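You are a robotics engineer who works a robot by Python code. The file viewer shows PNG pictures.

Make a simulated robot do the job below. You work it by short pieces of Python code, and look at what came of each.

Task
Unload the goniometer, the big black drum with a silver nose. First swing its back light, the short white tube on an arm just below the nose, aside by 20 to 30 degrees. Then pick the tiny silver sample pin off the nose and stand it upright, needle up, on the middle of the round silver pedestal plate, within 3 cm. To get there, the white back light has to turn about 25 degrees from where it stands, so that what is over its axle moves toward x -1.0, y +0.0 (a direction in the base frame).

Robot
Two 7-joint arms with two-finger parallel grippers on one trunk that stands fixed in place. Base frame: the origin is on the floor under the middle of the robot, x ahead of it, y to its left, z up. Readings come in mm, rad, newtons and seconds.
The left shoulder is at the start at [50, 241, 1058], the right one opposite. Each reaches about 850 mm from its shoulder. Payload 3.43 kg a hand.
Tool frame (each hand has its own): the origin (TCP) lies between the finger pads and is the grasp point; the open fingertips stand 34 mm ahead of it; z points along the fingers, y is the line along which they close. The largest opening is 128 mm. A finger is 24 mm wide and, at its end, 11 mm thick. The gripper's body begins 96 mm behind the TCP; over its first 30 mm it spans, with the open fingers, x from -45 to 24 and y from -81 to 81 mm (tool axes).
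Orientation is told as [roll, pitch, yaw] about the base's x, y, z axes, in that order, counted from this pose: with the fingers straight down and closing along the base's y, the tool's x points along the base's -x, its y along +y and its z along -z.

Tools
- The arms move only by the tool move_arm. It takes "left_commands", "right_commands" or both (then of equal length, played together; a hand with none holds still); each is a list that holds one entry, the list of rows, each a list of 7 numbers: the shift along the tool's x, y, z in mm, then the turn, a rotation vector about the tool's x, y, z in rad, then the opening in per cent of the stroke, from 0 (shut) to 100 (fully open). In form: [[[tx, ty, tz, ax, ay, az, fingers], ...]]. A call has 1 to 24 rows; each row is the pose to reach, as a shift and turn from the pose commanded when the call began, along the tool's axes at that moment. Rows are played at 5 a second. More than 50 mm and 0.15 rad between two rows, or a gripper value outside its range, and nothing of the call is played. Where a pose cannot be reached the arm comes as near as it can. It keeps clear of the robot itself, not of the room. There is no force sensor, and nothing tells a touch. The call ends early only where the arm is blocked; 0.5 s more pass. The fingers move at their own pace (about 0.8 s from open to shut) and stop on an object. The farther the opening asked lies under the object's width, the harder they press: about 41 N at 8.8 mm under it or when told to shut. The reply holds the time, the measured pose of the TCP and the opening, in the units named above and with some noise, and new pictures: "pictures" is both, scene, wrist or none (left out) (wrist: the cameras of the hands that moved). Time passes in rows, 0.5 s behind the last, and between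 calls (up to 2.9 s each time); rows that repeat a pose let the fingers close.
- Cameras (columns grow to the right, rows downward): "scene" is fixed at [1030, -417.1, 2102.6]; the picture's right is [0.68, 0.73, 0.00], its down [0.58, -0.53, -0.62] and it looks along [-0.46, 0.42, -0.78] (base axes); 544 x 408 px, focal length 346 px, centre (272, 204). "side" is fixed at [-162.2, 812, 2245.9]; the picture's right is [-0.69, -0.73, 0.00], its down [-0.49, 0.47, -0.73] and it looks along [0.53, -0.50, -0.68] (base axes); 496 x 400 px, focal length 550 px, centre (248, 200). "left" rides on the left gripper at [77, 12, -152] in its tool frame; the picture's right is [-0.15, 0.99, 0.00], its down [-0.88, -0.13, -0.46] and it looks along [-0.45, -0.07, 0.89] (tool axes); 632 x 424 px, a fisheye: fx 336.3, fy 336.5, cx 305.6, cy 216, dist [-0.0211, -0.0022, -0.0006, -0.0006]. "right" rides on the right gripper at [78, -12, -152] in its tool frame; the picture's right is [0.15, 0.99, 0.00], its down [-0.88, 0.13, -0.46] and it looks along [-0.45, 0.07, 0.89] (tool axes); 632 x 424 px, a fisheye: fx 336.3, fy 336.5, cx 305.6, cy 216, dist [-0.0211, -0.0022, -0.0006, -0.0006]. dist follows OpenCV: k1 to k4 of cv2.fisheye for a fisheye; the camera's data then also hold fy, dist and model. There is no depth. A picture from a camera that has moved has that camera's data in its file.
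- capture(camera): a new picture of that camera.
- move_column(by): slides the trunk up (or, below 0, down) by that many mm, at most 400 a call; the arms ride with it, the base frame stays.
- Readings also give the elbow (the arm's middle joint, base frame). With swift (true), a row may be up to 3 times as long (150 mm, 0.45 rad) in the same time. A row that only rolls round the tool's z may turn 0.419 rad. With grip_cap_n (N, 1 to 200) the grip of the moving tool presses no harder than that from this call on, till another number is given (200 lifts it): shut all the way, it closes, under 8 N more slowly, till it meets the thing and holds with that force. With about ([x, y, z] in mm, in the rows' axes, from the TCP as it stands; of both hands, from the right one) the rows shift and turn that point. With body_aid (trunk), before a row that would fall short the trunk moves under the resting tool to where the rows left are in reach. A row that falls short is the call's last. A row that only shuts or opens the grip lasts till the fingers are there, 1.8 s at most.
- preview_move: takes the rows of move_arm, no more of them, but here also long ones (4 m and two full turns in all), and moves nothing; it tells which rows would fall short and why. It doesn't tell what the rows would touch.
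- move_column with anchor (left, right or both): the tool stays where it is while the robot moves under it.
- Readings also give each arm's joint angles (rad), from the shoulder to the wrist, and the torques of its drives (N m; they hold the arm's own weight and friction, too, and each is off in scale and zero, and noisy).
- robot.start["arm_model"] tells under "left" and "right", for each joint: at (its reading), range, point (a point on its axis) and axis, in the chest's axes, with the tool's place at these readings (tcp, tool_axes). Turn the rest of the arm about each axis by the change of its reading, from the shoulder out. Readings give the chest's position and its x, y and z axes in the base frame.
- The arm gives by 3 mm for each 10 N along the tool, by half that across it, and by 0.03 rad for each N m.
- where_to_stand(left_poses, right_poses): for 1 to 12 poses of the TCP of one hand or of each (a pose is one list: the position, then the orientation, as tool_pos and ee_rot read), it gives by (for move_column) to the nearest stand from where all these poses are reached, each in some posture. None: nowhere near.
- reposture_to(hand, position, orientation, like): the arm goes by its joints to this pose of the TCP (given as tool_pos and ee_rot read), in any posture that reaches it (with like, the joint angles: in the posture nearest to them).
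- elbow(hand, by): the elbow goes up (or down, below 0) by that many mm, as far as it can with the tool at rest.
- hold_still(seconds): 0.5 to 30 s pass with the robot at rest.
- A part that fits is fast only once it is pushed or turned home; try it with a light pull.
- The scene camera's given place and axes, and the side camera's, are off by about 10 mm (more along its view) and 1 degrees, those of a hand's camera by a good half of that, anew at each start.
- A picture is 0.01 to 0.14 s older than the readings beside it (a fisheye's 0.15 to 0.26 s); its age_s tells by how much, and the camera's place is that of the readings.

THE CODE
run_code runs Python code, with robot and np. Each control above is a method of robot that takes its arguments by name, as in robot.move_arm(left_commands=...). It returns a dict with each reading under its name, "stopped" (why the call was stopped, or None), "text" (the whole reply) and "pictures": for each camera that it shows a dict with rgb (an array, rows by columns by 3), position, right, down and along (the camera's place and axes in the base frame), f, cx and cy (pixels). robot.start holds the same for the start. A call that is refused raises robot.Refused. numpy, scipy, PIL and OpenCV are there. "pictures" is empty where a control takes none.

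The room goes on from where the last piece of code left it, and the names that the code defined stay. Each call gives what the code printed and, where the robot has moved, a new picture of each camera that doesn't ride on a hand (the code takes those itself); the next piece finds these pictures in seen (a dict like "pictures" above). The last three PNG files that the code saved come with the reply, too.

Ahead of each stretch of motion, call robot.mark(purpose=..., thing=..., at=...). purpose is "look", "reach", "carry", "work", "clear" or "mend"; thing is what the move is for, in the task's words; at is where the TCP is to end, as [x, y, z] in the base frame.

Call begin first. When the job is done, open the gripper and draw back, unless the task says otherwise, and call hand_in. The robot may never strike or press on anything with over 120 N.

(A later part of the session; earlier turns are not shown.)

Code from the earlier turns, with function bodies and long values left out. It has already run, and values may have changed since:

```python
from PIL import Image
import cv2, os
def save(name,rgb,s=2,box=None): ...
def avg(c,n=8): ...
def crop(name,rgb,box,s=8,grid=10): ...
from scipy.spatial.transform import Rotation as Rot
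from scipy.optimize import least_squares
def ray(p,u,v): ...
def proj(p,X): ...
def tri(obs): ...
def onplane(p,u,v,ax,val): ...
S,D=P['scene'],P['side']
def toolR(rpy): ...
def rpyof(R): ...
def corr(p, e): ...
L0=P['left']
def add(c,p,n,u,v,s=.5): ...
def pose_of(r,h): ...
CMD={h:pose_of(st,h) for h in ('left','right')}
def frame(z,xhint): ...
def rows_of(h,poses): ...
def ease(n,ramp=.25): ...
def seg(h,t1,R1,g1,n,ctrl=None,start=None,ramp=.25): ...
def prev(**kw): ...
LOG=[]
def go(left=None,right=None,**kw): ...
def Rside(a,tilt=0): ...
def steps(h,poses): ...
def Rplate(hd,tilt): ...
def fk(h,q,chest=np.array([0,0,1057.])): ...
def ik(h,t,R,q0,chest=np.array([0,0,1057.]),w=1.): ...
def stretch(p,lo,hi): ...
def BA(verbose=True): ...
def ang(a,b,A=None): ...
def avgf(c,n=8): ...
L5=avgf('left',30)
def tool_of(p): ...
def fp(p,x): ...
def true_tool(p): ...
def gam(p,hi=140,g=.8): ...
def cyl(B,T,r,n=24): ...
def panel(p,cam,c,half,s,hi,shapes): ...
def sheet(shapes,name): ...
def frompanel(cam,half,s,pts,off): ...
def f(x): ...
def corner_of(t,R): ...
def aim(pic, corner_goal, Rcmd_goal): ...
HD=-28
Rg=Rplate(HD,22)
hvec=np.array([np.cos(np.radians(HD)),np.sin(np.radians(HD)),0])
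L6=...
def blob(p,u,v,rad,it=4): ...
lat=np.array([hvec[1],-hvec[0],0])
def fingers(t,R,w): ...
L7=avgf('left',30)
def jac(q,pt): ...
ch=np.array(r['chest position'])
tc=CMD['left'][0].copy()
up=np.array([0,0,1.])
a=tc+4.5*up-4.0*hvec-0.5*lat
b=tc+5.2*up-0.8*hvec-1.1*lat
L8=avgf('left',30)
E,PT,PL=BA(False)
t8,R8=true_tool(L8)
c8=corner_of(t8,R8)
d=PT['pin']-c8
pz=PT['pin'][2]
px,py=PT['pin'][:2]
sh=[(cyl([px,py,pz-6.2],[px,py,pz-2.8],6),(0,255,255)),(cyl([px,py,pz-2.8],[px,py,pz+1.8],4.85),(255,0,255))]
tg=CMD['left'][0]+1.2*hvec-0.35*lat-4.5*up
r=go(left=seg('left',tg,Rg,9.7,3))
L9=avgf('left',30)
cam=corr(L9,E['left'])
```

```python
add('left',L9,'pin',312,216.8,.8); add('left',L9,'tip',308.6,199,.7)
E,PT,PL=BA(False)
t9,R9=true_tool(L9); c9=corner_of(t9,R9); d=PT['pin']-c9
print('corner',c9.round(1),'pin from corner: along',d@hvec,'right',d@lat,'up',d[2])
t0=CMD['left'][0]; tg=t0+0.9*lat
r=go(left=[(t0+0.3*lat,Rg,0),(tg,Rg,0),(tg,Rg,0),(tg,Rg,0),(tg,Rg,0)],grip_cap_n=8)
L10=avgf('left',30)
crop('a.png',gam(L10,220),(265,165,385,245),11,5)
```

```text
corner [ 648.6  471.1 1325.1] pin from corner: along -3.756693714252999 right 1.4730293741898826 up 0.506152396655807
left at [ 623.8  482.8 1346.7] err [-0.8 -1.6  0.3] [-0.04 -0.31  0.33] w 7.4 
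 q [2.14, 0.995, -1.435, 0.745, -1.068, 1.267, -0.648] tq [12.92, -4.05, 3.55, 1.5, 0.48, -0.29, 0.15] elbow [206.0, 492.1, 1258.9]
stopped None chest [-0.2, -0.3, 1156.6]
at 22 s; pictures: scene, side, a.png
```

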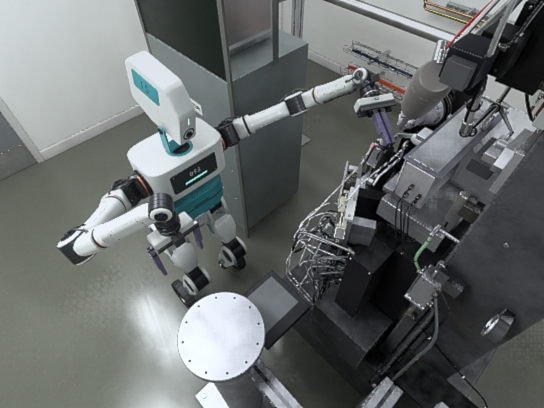

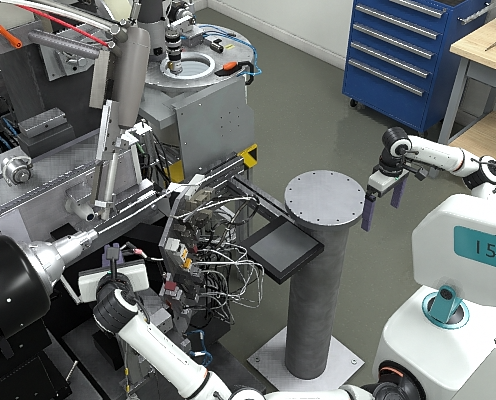

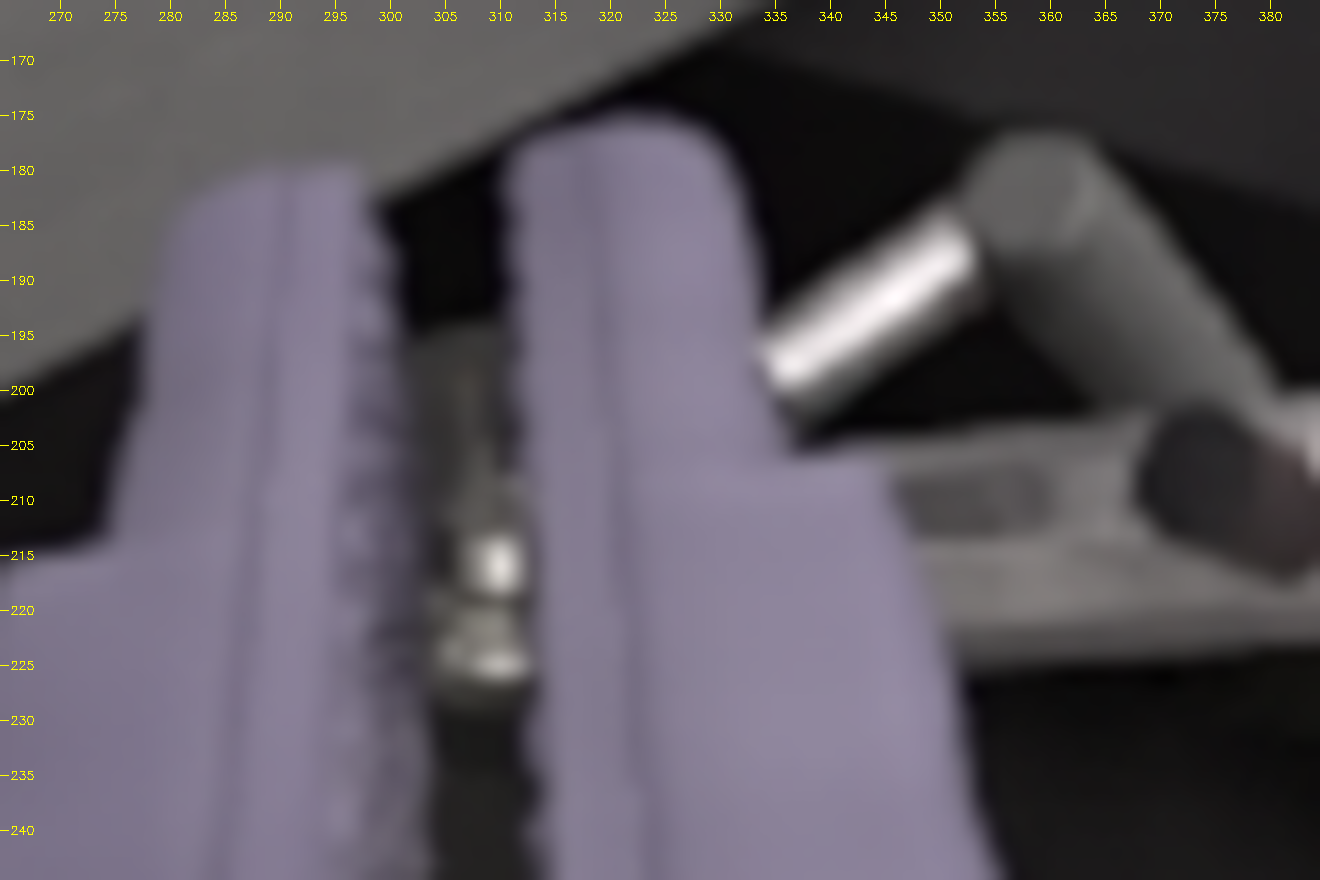

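```python
seq=[L5,L6,L7,L8,L9,L10]
def g8(p): return cv2.resize(np.clip(255*(p['f32'].mean(-1)/255)**.7,0,255).astype(np.uint8),None,fx=2,fy=2,interpolation=cv2.INTER_CUBIC)
G=[g8(p) for p in seq]
mask=np.full(G[0].shape,255,np.uint8); cv2.fillPoly(mask,[np.array([(0,848),(0,700),(150,620),(430,610),(480,330),(700,310),(790,570),(1130,540),(1264,700),(1264,848)])],0)
p0=cv2.goodFeaturesToTrack(G[3],250,.01,14,mask=mask,blockSize=7)
tr={3:p0.reshape(-1,2)}; ok=np.ones(len(p0),bool); lk=dict(winSize=(21,21),maxLevel=4,criteria=(3,50,.001))
for a_,b_ in ((3,2),(2,1),(3,4),(4,5)):
    q,s1,_=cv2.calcOpticalFlowPyrLK(G[a_],G[b_],tr[a_].astype(np.float32),None,**lk); qb,s2,_=cv2.calcOpticalFlowPyrLK(G[b_],G[a_],q,None,**lk)
    ok&=(s1.ravel()==1)&(np.linalg.norm(qb-tr[a_],axis=1)<.4); tr[b_]=q
tr={k:(v[ok]+.5)/2-.5 for k,v in tr.items()}; print(ok.sum())
# known landmarks tracked by blob centroids
LM=[('lens',13),('bh1',4),('bh2',4),('bh3',4)]
L10['c']=L9['c']
lm={k:np.array([blob(seq[k],*proj(seq[k]['c'],PT[n]),rad,6) for n,rad in LM]) for k in tr}
XL=np.array([PT[n] for n,_ in LM]); ref=L8['c']; N=ok.sum()
rays=np.array([ray(ref,*u)[1] for u in tr[3]]); o=ref['position']
ks=[1,2,4,5]
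def f(x):
    X=o+rays/np.abs(x[24:,None])*1000; r=[]
    XL2=np.array([o+ray(ref,*u)[1]*np.linalg.norm(Y-o) for u,Y in zip(lm[3],XL)])
    for i,k in enumerate(ks):
        cam=corr(ref,x[6*i:6*i+6]); r.append(((proj(cam,X)-tr[k])/.15).ravel()); r.append(((proj(cam,XL2)-lm[k])/.1).ravel())
    return np.concatenate(r)
Cr=np.array([ref['right'],ref['down'],ref['along']]).T
x0=np.r_[np.concatenate([np.r_[Cr.T@(seq[k]['c']['position']-o),0,0,0] for k in ks]),np.full(N,3.)]
s=least_squares(f,x0,loss='cauchy',x_scale='jac',max_nfev=40); print('median res',np.median(np.abs(s.fun))*.15)
Ct=Cr.T@(c8-o)
for i,k in enumerate(ks):
    cam=corr(ref,s.x[6*i:6*i+6]); C=np.array([cam['right'],cam['down'],cam['along']]).T; cn=cam['position']+C@Ct; d=cn-c8
    print('L',k+5,'corner vs L8: along %.2f right %.2f up %.2f'%(d@hvec,d@lat,d[2]),np.degrees(s.x[6*i+3:6*i+6]).round(2))
for rr in LOG[5:]: print(corner_of(*pose_of(rr,'left')).round(1),corner_of(*fk('left',rr['left_joint angles'],np.array(rr['chest position']))[:2]).round(1))
S10=avgf('scene',20); crop('b.png',S10['rgb'],(365,120,410,165),20,5)
```

```text
194
median res 0.6578408468210456
L 6 corner vs L8: along -9.60 right 1.04 up 0.68 [-0.  0. -0.]
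L 7 corner vs L8: along -3.41 right -0.21 up -1.90 [ 0.  0. -0.]
L 9 corner vs L8: along 1.96 right -0.45 up -2.71 [ 0. -0. -0.]
L 10 corner vs L8: along 1.96 right -0.45 up -2.71 [ 0. -0. -0.]
[ 638.   475.1 1326. ] [ 636.8  475.6 1328.2]
[ 643.6  473.4 1325.9] [ 643.5  473.3 1325.7]
[ 646.1  472.2 1327. ] [ 646.8  470.9 1326.7]
[ 649.   471.3 1322.8] [ 648.2  471.  1323.5]
[ 647.9  470.2 1323. ] [ 648.6  470.6 1322.6]
at 22 s; pictures: b.png
```

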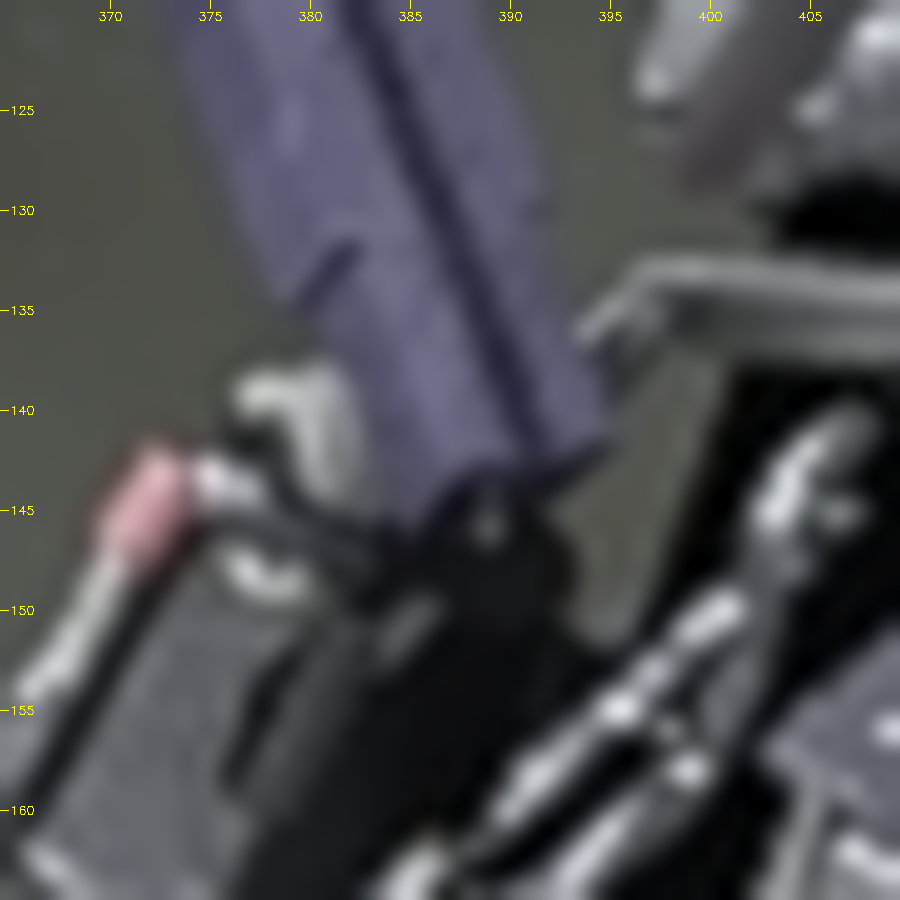

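```python
s=least_squares(f,x0,method='lm',max_nfev=5000); 
s=least_squares(f,s.x,loss='soft_l1',x_scale='jac',max_nfev=60); print('median res',np.median(np.abs(s.fun))*.15, s.status)
for i,k in enumerate(ks):
    cam=corr(ref,s.x[6*i:6*i+6]); C=np.array([cam['right'],cam['down'],cam['along']]).T; cn=cam['position']+C@Ct; d=cn-c8
    print('L',k+5,'corner vs L8: along %.2f right %.2f up %.2f'%(d@hvec,d@lat,d[2]),np.degrees(s.x[6*i+3:6*i+6]).round(2))
J=jac(r['left_joint angles'],c9)[:,:3]
for rr in LOG[6:]:
    dq=np.array(rr['left_joint torques'])-np.array(LOG[5]['left_joint torques']); F=-np.linalg.lstsq(J,dq,rcond=None)[0]; print(round(F@hvec,1),round(F@lat,1),round(F[2],1),(J@F+dq).round(2))
```

```text
median res 0.11718871897411987 2
L 6 corner vs L8: along -10.00 right 1.83 up 0.30 [-0.13  0.11 -0.08]
L 7 corner vs L8: along -3.11 right 0.34 up -1.40 [ 0.19  0.11 -0.21]
L 9 corner vs L8: along 2.19 right -0.73 up -2.44 [-0.   -0.06 -0.01]
L 10 corner vs L8: along 2.90 right -0.12 up -3.55 [ 0.15 -0.27 -0.02]
-5.0 -0.7 5.3 [-0.12  0.19  0.06  0.24  0.16 -0.21 -0.04]
1.2 -0.3 -0.5 [ 0.09 -0.01 -0.18  0.01  0.05 -0.02 -0.06]
1.5 -0.7 1.3 [-0.06  0.05  0.03  0.02  0.13 -0.05 -0.16]
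2.5 -1.7 2.3 [ 0.18  0.02 -0.3   0.15 -0.03 -0.09 -0.01]
at 22 s; pictures: none, as the robot has not moved
```

```python
tg=CMD['left'][0]+6*up-0.6*lat
robot.mark(purpose='carry',thing='sample pin',at=[620,-268,1060])
r=go(left=seg('left',tg,Rg,0,3))
L11=avgf('left',30)
box=(285,180,335,240)
def strip(ps,name,box=box,hi=200,s=10):
    Image.fromarray(np.hstack([cv2.resize(gam(p,hi)[box[1]:box[3],box[0]:box[2]],None,fx=s,fy=s,interpolation=cv2.INTER_CUBIC) for p in ps])).save(name)
strip([L9,L10,L11],'a.png')
S11=avgf('scene',20); crop('b.png',S11['rgb'],(365,120,410,165),20,5)
```

```text
left at [ 624.9  481.9 1352.6] err [ 0.  -3.   0.2] [-0.02 -0.13  0.28] w 7.4 
 q [2.152, 0.97, -1.435, 0.707, -1.073, 1.286, -0.654] tq [15.36, -4.51, 4.48, 0.99, 0.67, -0.97, 0.1] elbow [208.8, 484.6, 1264.4]
stopped None chest [0.1, -0.3, 1156.6]
at 23 s; pictures: scene, side, a.png, b.png
```

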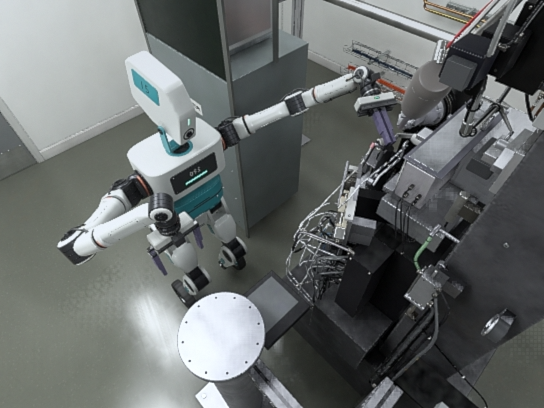

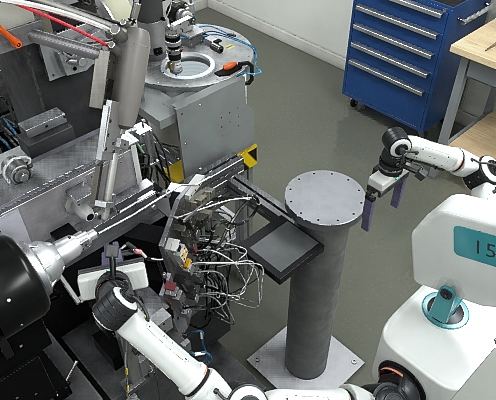

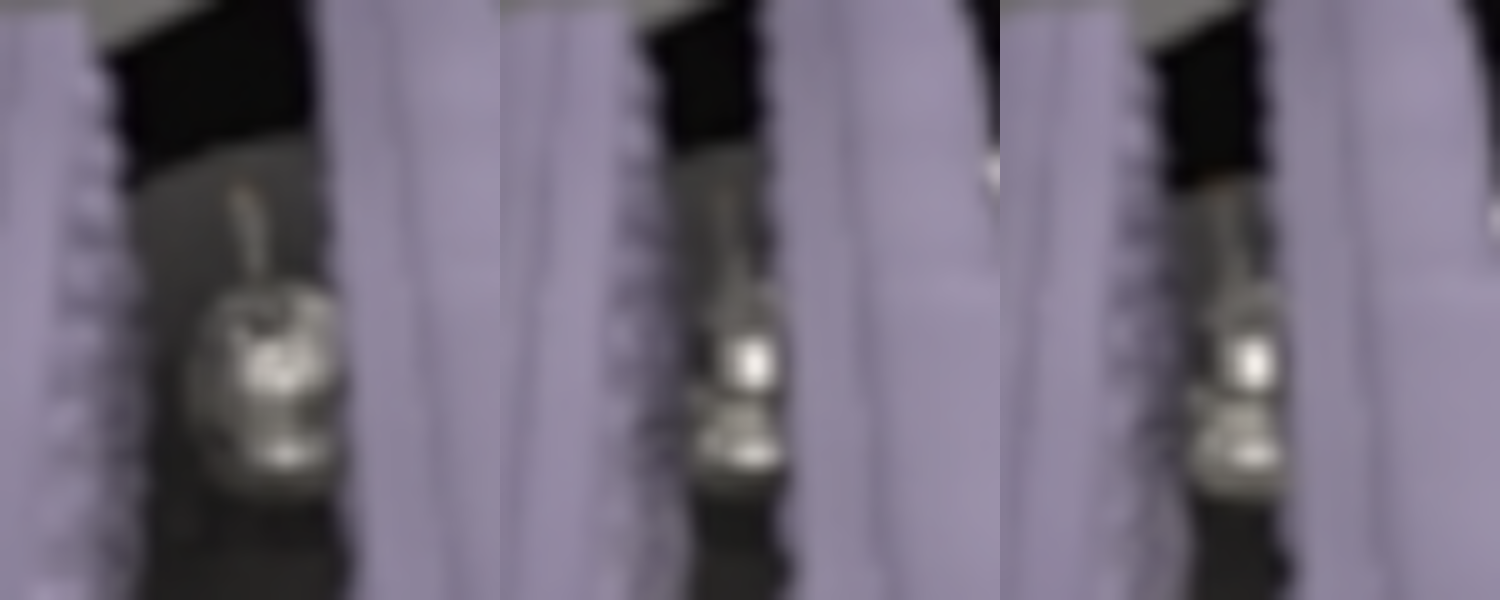

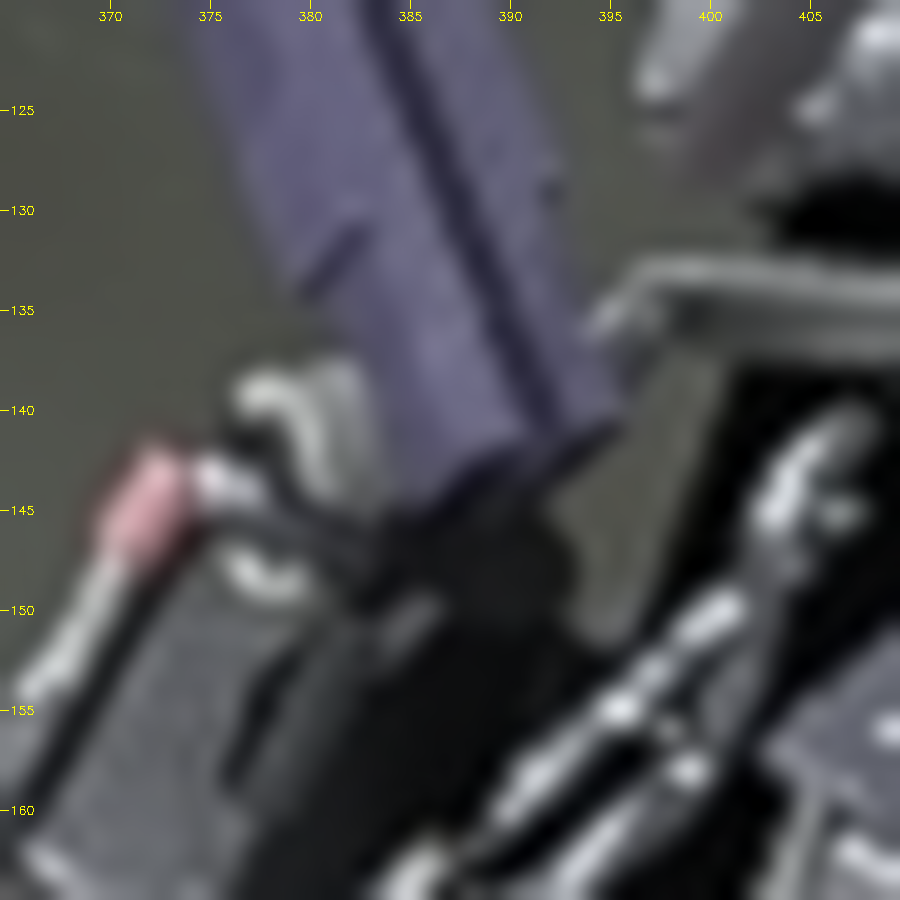

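```python
Sc,Dc=corr(S,E['scene']),corr(D,E['side'])
Dn=avgf('side',10)
crop('a.png',S11['rgb'],(230,170,380,340),7,10)
crop('b.png',Dn['rgb'],(150,160,330,340),6,10)
crop('c.png',L11['rgb'],(420,90,620,310),5,10)
print(PL)
```

```text
[ 6.42476993e+02 -2.88462217e+02  1.03050044e+03  1.18094989e+02
 -1.49675455e-03]
at 23 s; pictures: a.png, b.png, c.png
```

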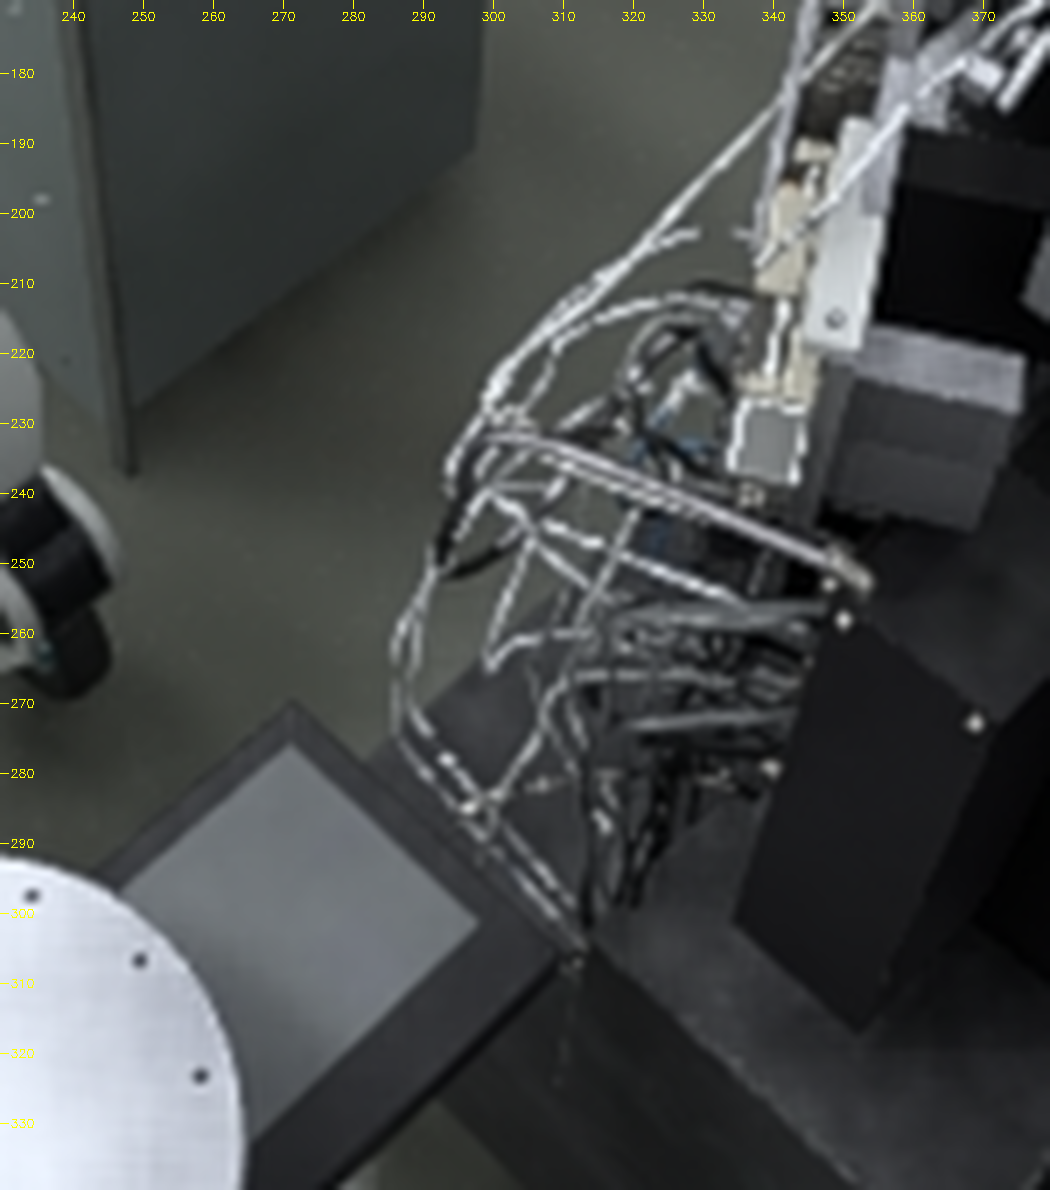

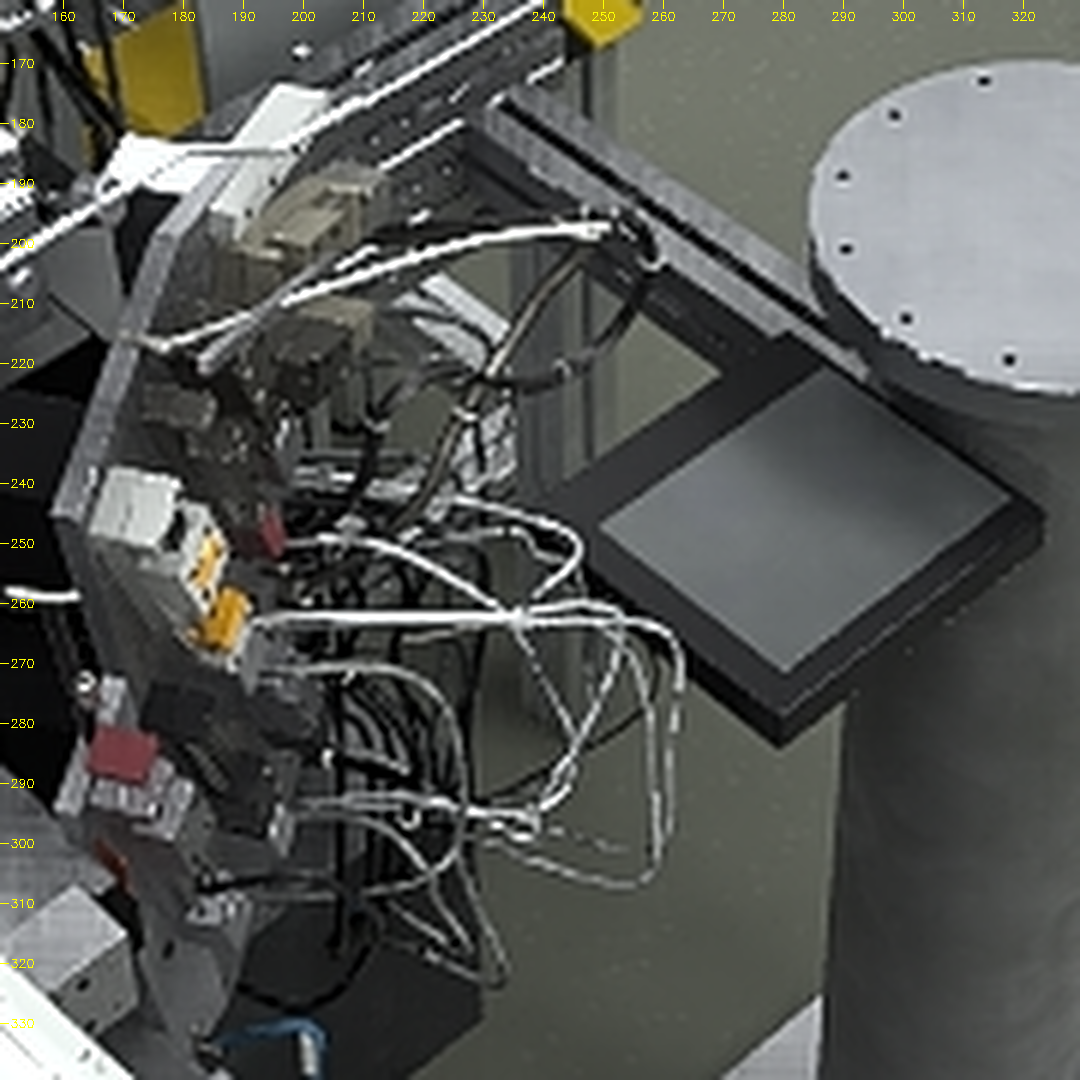

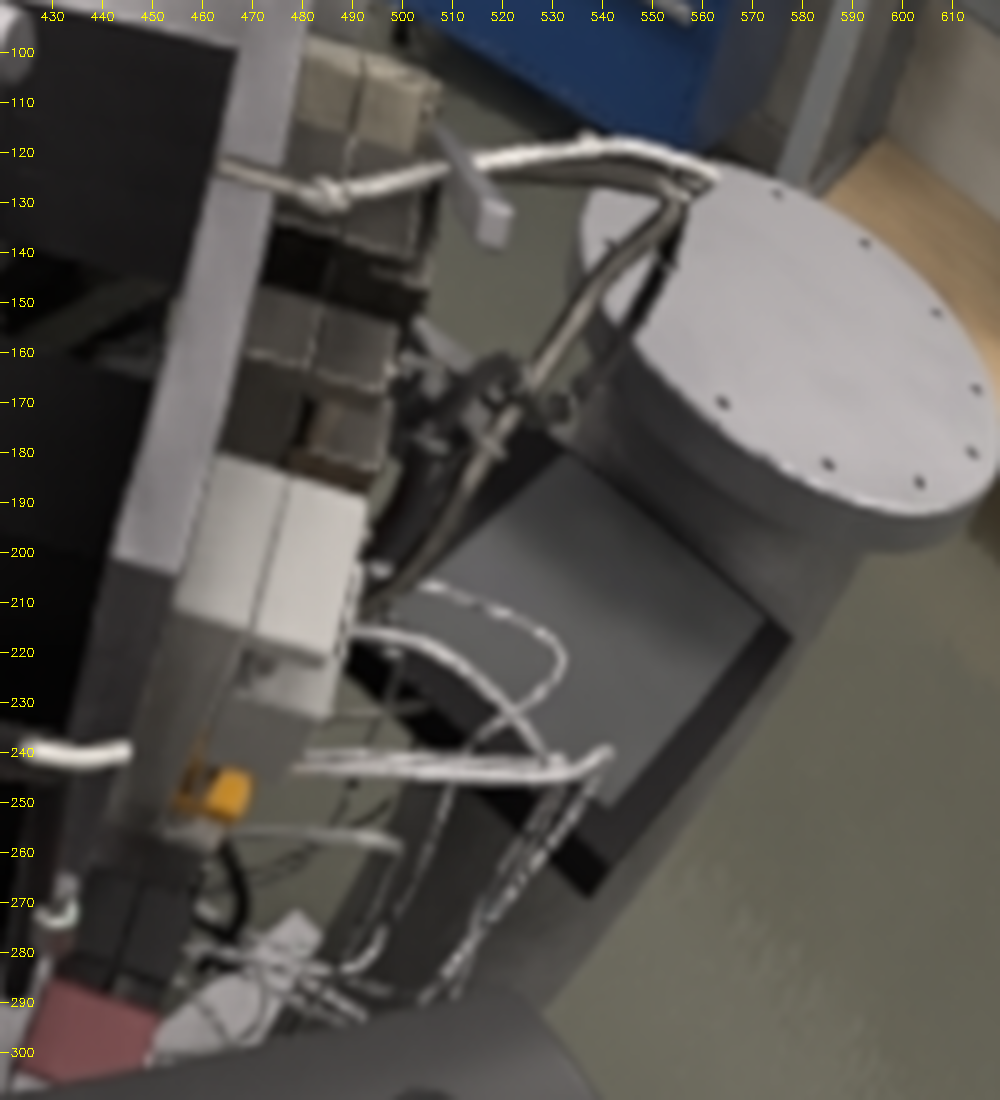

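```python
L11c=corr(L11,E['left']); L0c=L0['c']
print('upper loop',tri([(Sc,296,233),(Dc,256,199),(L11c,560,127)]))
print('upper loop start',tri([(Sc,353,175),(Dc,171,216),(L11c,464,123)]))
print('mid loop',tri([(Sc,287,262),(Dc,262,267),(L11c,541,240)]))
print('mid loop b',tri([(Dc,262,267),(L11c,541,240)]),tri([(Dc,262,267),(L0c,203,258)]))
print('low loop',tri([(Dc,257,306),(L0c,238,208)]))
print('monitor',tri([(Sc,271,270),(Dc,279.5,279)]),tri([(Dc,323.5,245),(L11c,577,217)]))
print('bracket top',tri([(Dc,160,245),(L11c,448,202)]), 'rod end',tri([(Dc,199,185),(L11c,512,66)]))
print('stub',tri([(Sc,336.5,240.5),(Dc,183,221)]))
# carry path of the fingertips' lower corner
from scipy.interpolate import CubicSpline, PchipInterpolator
tcur,Rcur=CMD['left']; ccur=corner_of(tcur,Rcur); print(ccur)
plate=PL[:3].copy(); HP=-40; Rpl=Rplate(HP,22); hp=np.array([np.cos(np.radians(HP)),np.sin(np.radians(HP)),0])
cend=plate+3.5*hp+[0,0,5+28]
W=np.array([ccur,ccur+[-10,6,14],[590,485,1375],[535,400,1400],[515,230,1400],[530,50,1350],[580,-130,1220],[625,-255,1110],cend])
s_=np.r_[0,np.cumsum(np.linalg.norm(np.diff(W,axis=0),axis=1))]; sp=CubicSpline(s_,W,bc_type='natural'); print(s_.round())
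def carry(n):
    tt=np.linspace(0,1,801); v=np.minimum(1,np.minimum(tt/.3,(1-tt)/.3)+.06); c_=np.cumsum(v); c_=(c_-c_[0])/(c_[-1]-c_[0]); out=[]
    for s in np.interp(np.arange(1,n+1)/n,tt,c_)*s_[-1]:
        k=np.clip((s-s_[2])/(s_[-2]-s_[2]),0,1); k=k*k*(3-2*k); R=Rplate(HD+(HP-HD)*k,22); out.append((sp(s)-R@np.array([-12,0,34.]),R,0.))
    return out
pc=carry(36); print(steps('left',pc))
q=np.array(r['left_joint angles'])
for t,R,g in pc[1::2]:
    q,e=ik('left',t,R,q,ch); pts=fk('left',q,ch)[2]; print(corner_of(t,R).round(),q.round(2),round(e,1),'elbow',pts[3].round(),'wrist',pts[5].round())
prev(left=pc[1::2]);
```

```text
upper loop (array([ 636.3,   39.4, 1230. ]), [1.2, 5.3, 4.7])
upper loop start (array([ 656.5,  293.2, 1316.8]), [13.2, 6.3, 7.7])
mid loop (array([588.9,  47.1, 998. ]), [9.0, 9.4, 14.3])
mid loop b (array([ 574.4,   67.9, 1026.3]), [7.6, 7.6]) (array([598.6,  42.9, 970.9]), [2.3, 2.3])
low loop (array([576.3,  85.6, 841.7]), [0.2, 0.2])
monitor (array([554.6,   9.4, 928.2]), [1.6, 1.6]) (array([ 557.8, -197.5,  924. ]), [0.2, 0.2])
bracket top (array([ 618.3,  365.3, 1296.9]), [0.7, 0.7]) rod end (array([ 671.5,  199.5, 1351.6]), [2.0, 2.0])
stub (array([ 736. ,  178.2, 1156.7]), [31.9, 31.9])
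[ 648.73961984  472.23738594 1328.53404885]
[   0.   18.   77.  181.  353.  540.  768.  940. 1002.]
(39.4, 0.014)
[ 643.  476. 1338.] [ 2.18  0.95 -1.43  0.65 -1.07  1.33 -0.68] 0.0 elbow [ 209.  482. 1272.] wrist [ 425.  592. 1450.]
[ 625.  484. 1355.] [ 2.23  0.95 -1.44  0.62 -1.09  1.38 -0.68] 0.0 elbow [ 203.  482. 1281.] wrist [ 407.  599. 1467.]
[ 590.  485. 1375.] [ 2.31  1.01 -1.44  0.72 -1.12  1.43 -0.6 ] 0.0 elbow [ 181.  494. 1281.] wrist [ 373.  600. 1487.]
[ 555.  452. 1392.] [ 2.37  1.11 -1.43  0.99 -1.15  1.42 -0.41] 0.0 elbow [ 156.  510. 1271.] wrist [ 338.  568. 1504.]
[ 530.  382. 1402.] [ 2.41  1.15 -1.43  1.28 -1.18  1.37 -0.16] 0.0 elbow [ 144.  517. 1267.] wrist [ 314.  500. 1514.]
[ 518.  306. 1405.] [ 2.43  1.12 -1.44  1.48 -1.22  1.3   0.05] 0.0 elbow [ 147.  512. 1275.] wrist [ 304.  427. 1517.]
[ 515.  232. 1400.] [ 2.43  1.05 -1.45  1.61 -1.27  1.22  0.24] 0.0 elbow [ 160.  500. 1290.] wrist [ 304.  358. 1512.]
[ 518.  158. 1387.] [ 2.42  0.94 -1.47  1.7  -1.34  1.12  0.42] 0.0 elbow [ 179.  481. 1308.] wrist [ 310.  289. 1500.]
[ 525.   85. 1365.] [ 2.39  0.81 -1.51  1.76 -1.44  1.03  0.59] 0.0 elbow [ 203.  453. 1325.] wrist [ 320.  222. 1477.]
[ 537.   18. 1332.] [ 2.34  0.67 -1.56  1.78 -1.58  0.94  0.75] 0.0 elbow [ 231.  420. 1335.] wrist [ 336.  160. 1444.]
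[ 552.  -43. 1290.] [ 2.27  0.53 -1.6   1.78 -1.75  0.86  0.91] 0.0 elbow [ 261.  382. 1336.] wrist [ 356.  105. 1403.]
[ 571. -101. 1244.] [ 2.18  0.38 -1.65  1.72 -1.93  0.8   1.05] 0.0 elbow [ 292.  338. 1325.] wrist [ 377.   51. 1356.]
[ 589. -159. 1197.] [ 2.07  0.21 -1.68  1.6  -2.09  0.76  1.15] 0.0 elbow [ 319.  287. 1304.] wrist [ 398.   -3. 1309.]
[ 606. -209. 1156.] [ 1.98  0.05 -1.71  1.45 -2.2   0.72  1.2 ] 0.0 elbow [ 335.  237. 1278.] wrist [ 417.  -52. 1268.]
[ 621. -246. 1120.] [ 1.9  -0.08 -1.74  1.29 -2.26  0.67  1.22] 0.0 elbow [ 341.  198. 1253.] wrist [ 432.  -88. 1232.]
[ 633. -270. 1092.] [ 1.83 -0.17 -1.77  1.16 -2.3   0.63  1.21] 0.0 elbow [ 342.  169. 1231.] wrist [ 445. -112. 1204.]
[ 641. -284. 1072.] [ 1.78 -0.24 -1.79  1.05 -2.31  0.59  1.2 ] 0.0 elbow [ 340.  151. 1216.] wrist [ 453. -126. 1184.]
[ 645. -291. 1064.] [ 1.76 -0.27 -1.8   1.   -2.32  0.57  1.19] 0.0 elbow [ 338.  142. 1209.] wrist [ 457. -133. 1176.]
{'left': (76.6, 0.027)}
every row is in reach
at 23 s; pictures: scene, side
```

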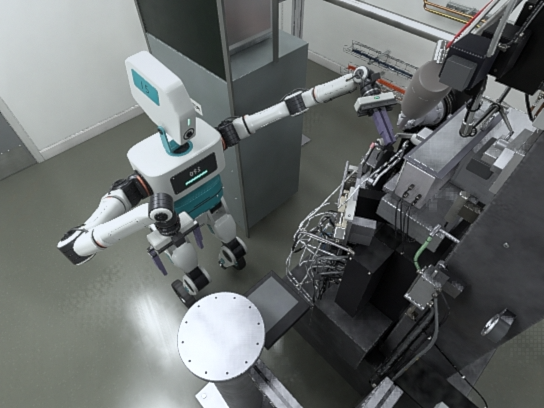

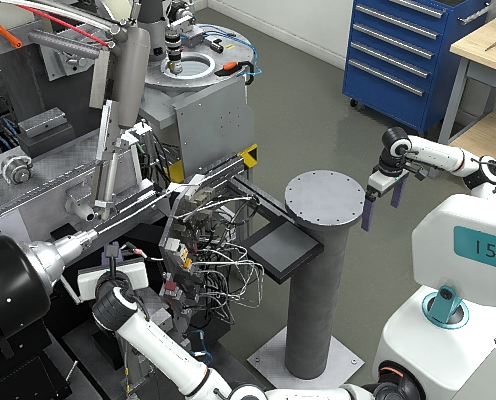

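```python
def along_path(W,n,Rf,g,ramp=.3,floor=.08):
    W=np.array(W,float); s_=np.r_[0,np.cumsum(np.linalg.norm(np.diff(W,axis=0),axis=1))]; sp=CubicSpline(s_,W,bc_type='natural')
    tt=np.linspace(0,1,801); v=np.minimum(1,np.minimum(tt,1-tt)/ramp+floor); c_=np.cumsum(v); c_=(c_-c_[0])/(c_[-1]-c_[0]); out=[]
    for s in np.interp(np.arange(1,n+1)/n,tt,c_):
        R=Rf(s); out.append((sp(s*s_[-1])-R@np.array([-12,0,34.]),R,g))
    return out
pa=along_path([ccur,ccur+[-9,5,13],[600,488,1364],[560,470,1372]],9,lambda s:Rg,0.)
for t,R,g in pa: print(corner_of(t,R).round())
pv=prev(left=pa)
robot.mark(purpose='carry',thing='sample pin',at=[float(v) for v in cend-Rpl@np.array([-12,0,34.])-[0,0,28]])
r=go(left=pa)
L12=avgf('left',20); save('l.png',L12['rgb'],2)
strip([L11,L12],'a.png')
```

```text
[ 647.  473. 1332.]
[ 641.  477. 1340.]
[ 630.  482. 1350.]
[ 616.  487. 1358.]
[ 601.  488. 1364.]
[ 586.  485. 1367.]
[ 573.  478. 1370.]
[ 564.  472. 1371.]
[ 560.  470. 1372.]
{'left': (16.7, 0.0)}
every row is in reach
left at [ 535.3  480.6 1397.6] err [-0.8 -2.1  1.7] [-0.04 -0.25  0.39] w 7.4 
 q [2.361, 1.147, -1.482, 0.99, -1.119, 1.391, -0.459] tq [11.0, -6.15, 4.88, 0.41, 0.65, -1.04, 0.0] elbow [149.9, 514.5, 1260.1]
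stopped None chest [-0.6, 0.5, 1156.2]
at 25 s; pictures: scene, side, l.png, a.png
```

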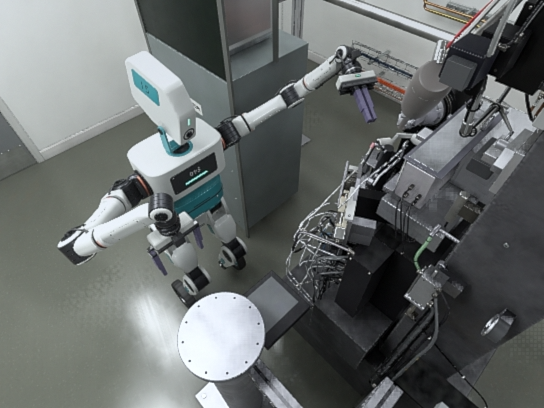

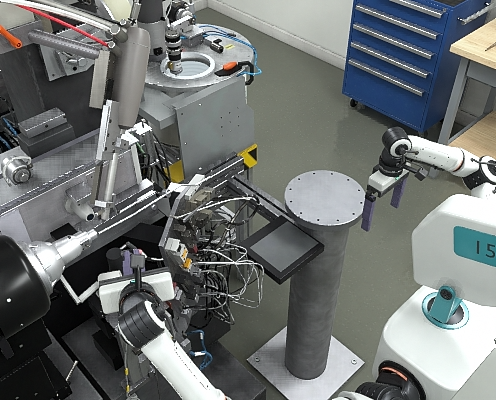

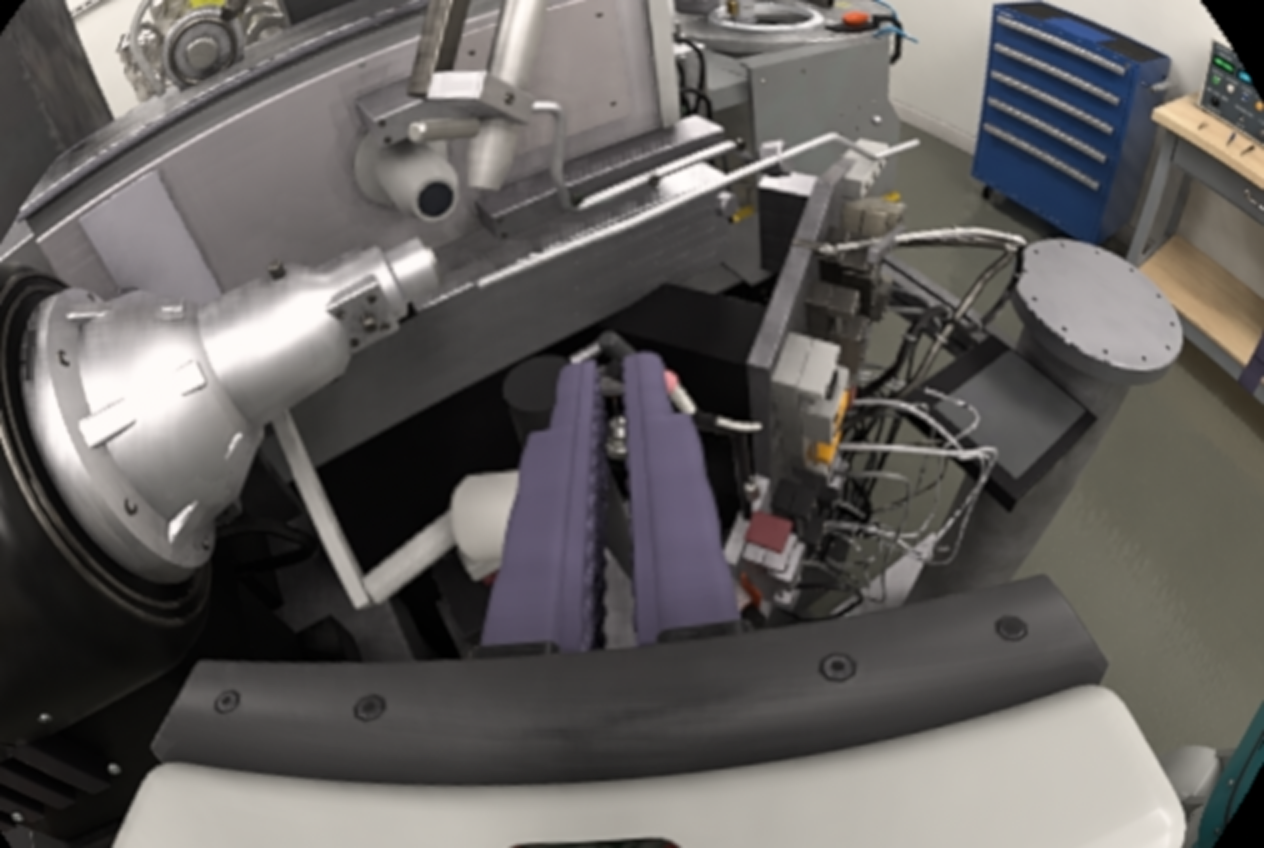

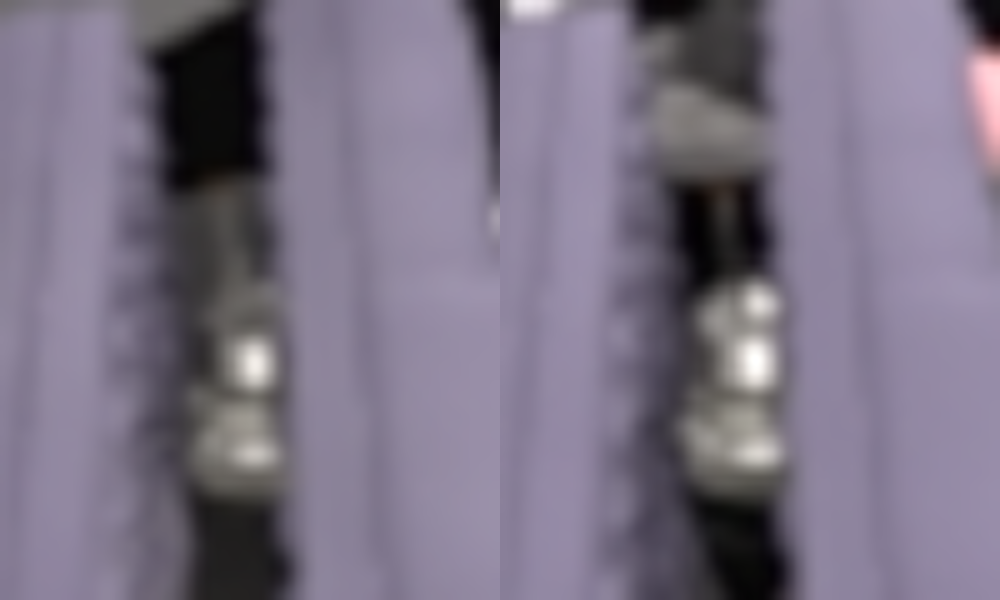

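```python
c0=corner_of(*CMD['left'])
def Rf(s): k=s*s*(3-2*s); return Rplate(HD+(HP-HD)*k,22)
pb=along_path([c0,[530,380,1378],[518,220,1368],[535,40,1315],[582,-135,1205],[625,-255,1105],cend],24,Rf,0.,ramp=.2,floor=.1)
tr_,Rr_=CMD['right']; pr=seg('right',tr_+[-60,-180,0],Rr_,100,13,ramp=.35); pr=pr+[pr[-1]]*11
for t,R,g in pb[1::2]: print(corner_of(t,R).round())
pv=prev(left=pb,right=pr)
if 'every row is in reach' in pv['text'] and steps('left',pb)[0]<50:
    r=go(left=pb,right=pr)
    L13=avgf('left',24); save('l.png',L13['rgb'],2)
    strip([L12,L13],'a.png',hi=255)
```

```text
[ 550.  445. 1374.]
[ 531.  384. 1378.]
[ 519.  299. 1377.]
[ 518.  211. 1367.]
[ 523.  126. 1347.]
[ 534.   45. 1317.]
[ 551.  -30. 1277.]
[ 571. -101. 1230.]
[ 593. -170. 1179.]
[ 615. -234. 1126.]
[ 636. -275. 1083.]
[ 645. -291. 1064.]
{'left': (43.8, 0.016), 'right': (21.3, 0.0)}
every row is in reach
left at [ 626.2 -276.2 1087.7] err [ 1.7 -2.9  0.3] [-0.13  0.02 -0.01] w 7.4 
 q [1.768, -0.276, -1.82, 0.991, -2.313, 0.557, 1.213] tq [18.66, 1.67, 5.73, -1.52, -0.66, -0.43, 0.14] elbow [338.5, 137.0, 1211.0]
right at [ 346.5 -422.  1163.8] err [ 0.6 -0.5  0.4] [0. 0. 0.] w 128.0 
 q [2.786, 1.243, -2.22, 1.749, -1.129, 2.021, -2.655] tq [6.22, -9.37, 5.48, -1.6, -0.04, -0.02, -0.01] elbow [100.9, -531.7, 1258.5]
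stopped None chest [0.0, 0.3, 1156.6]
at 30 s; pictures: scene, side, l.png, a.png
```

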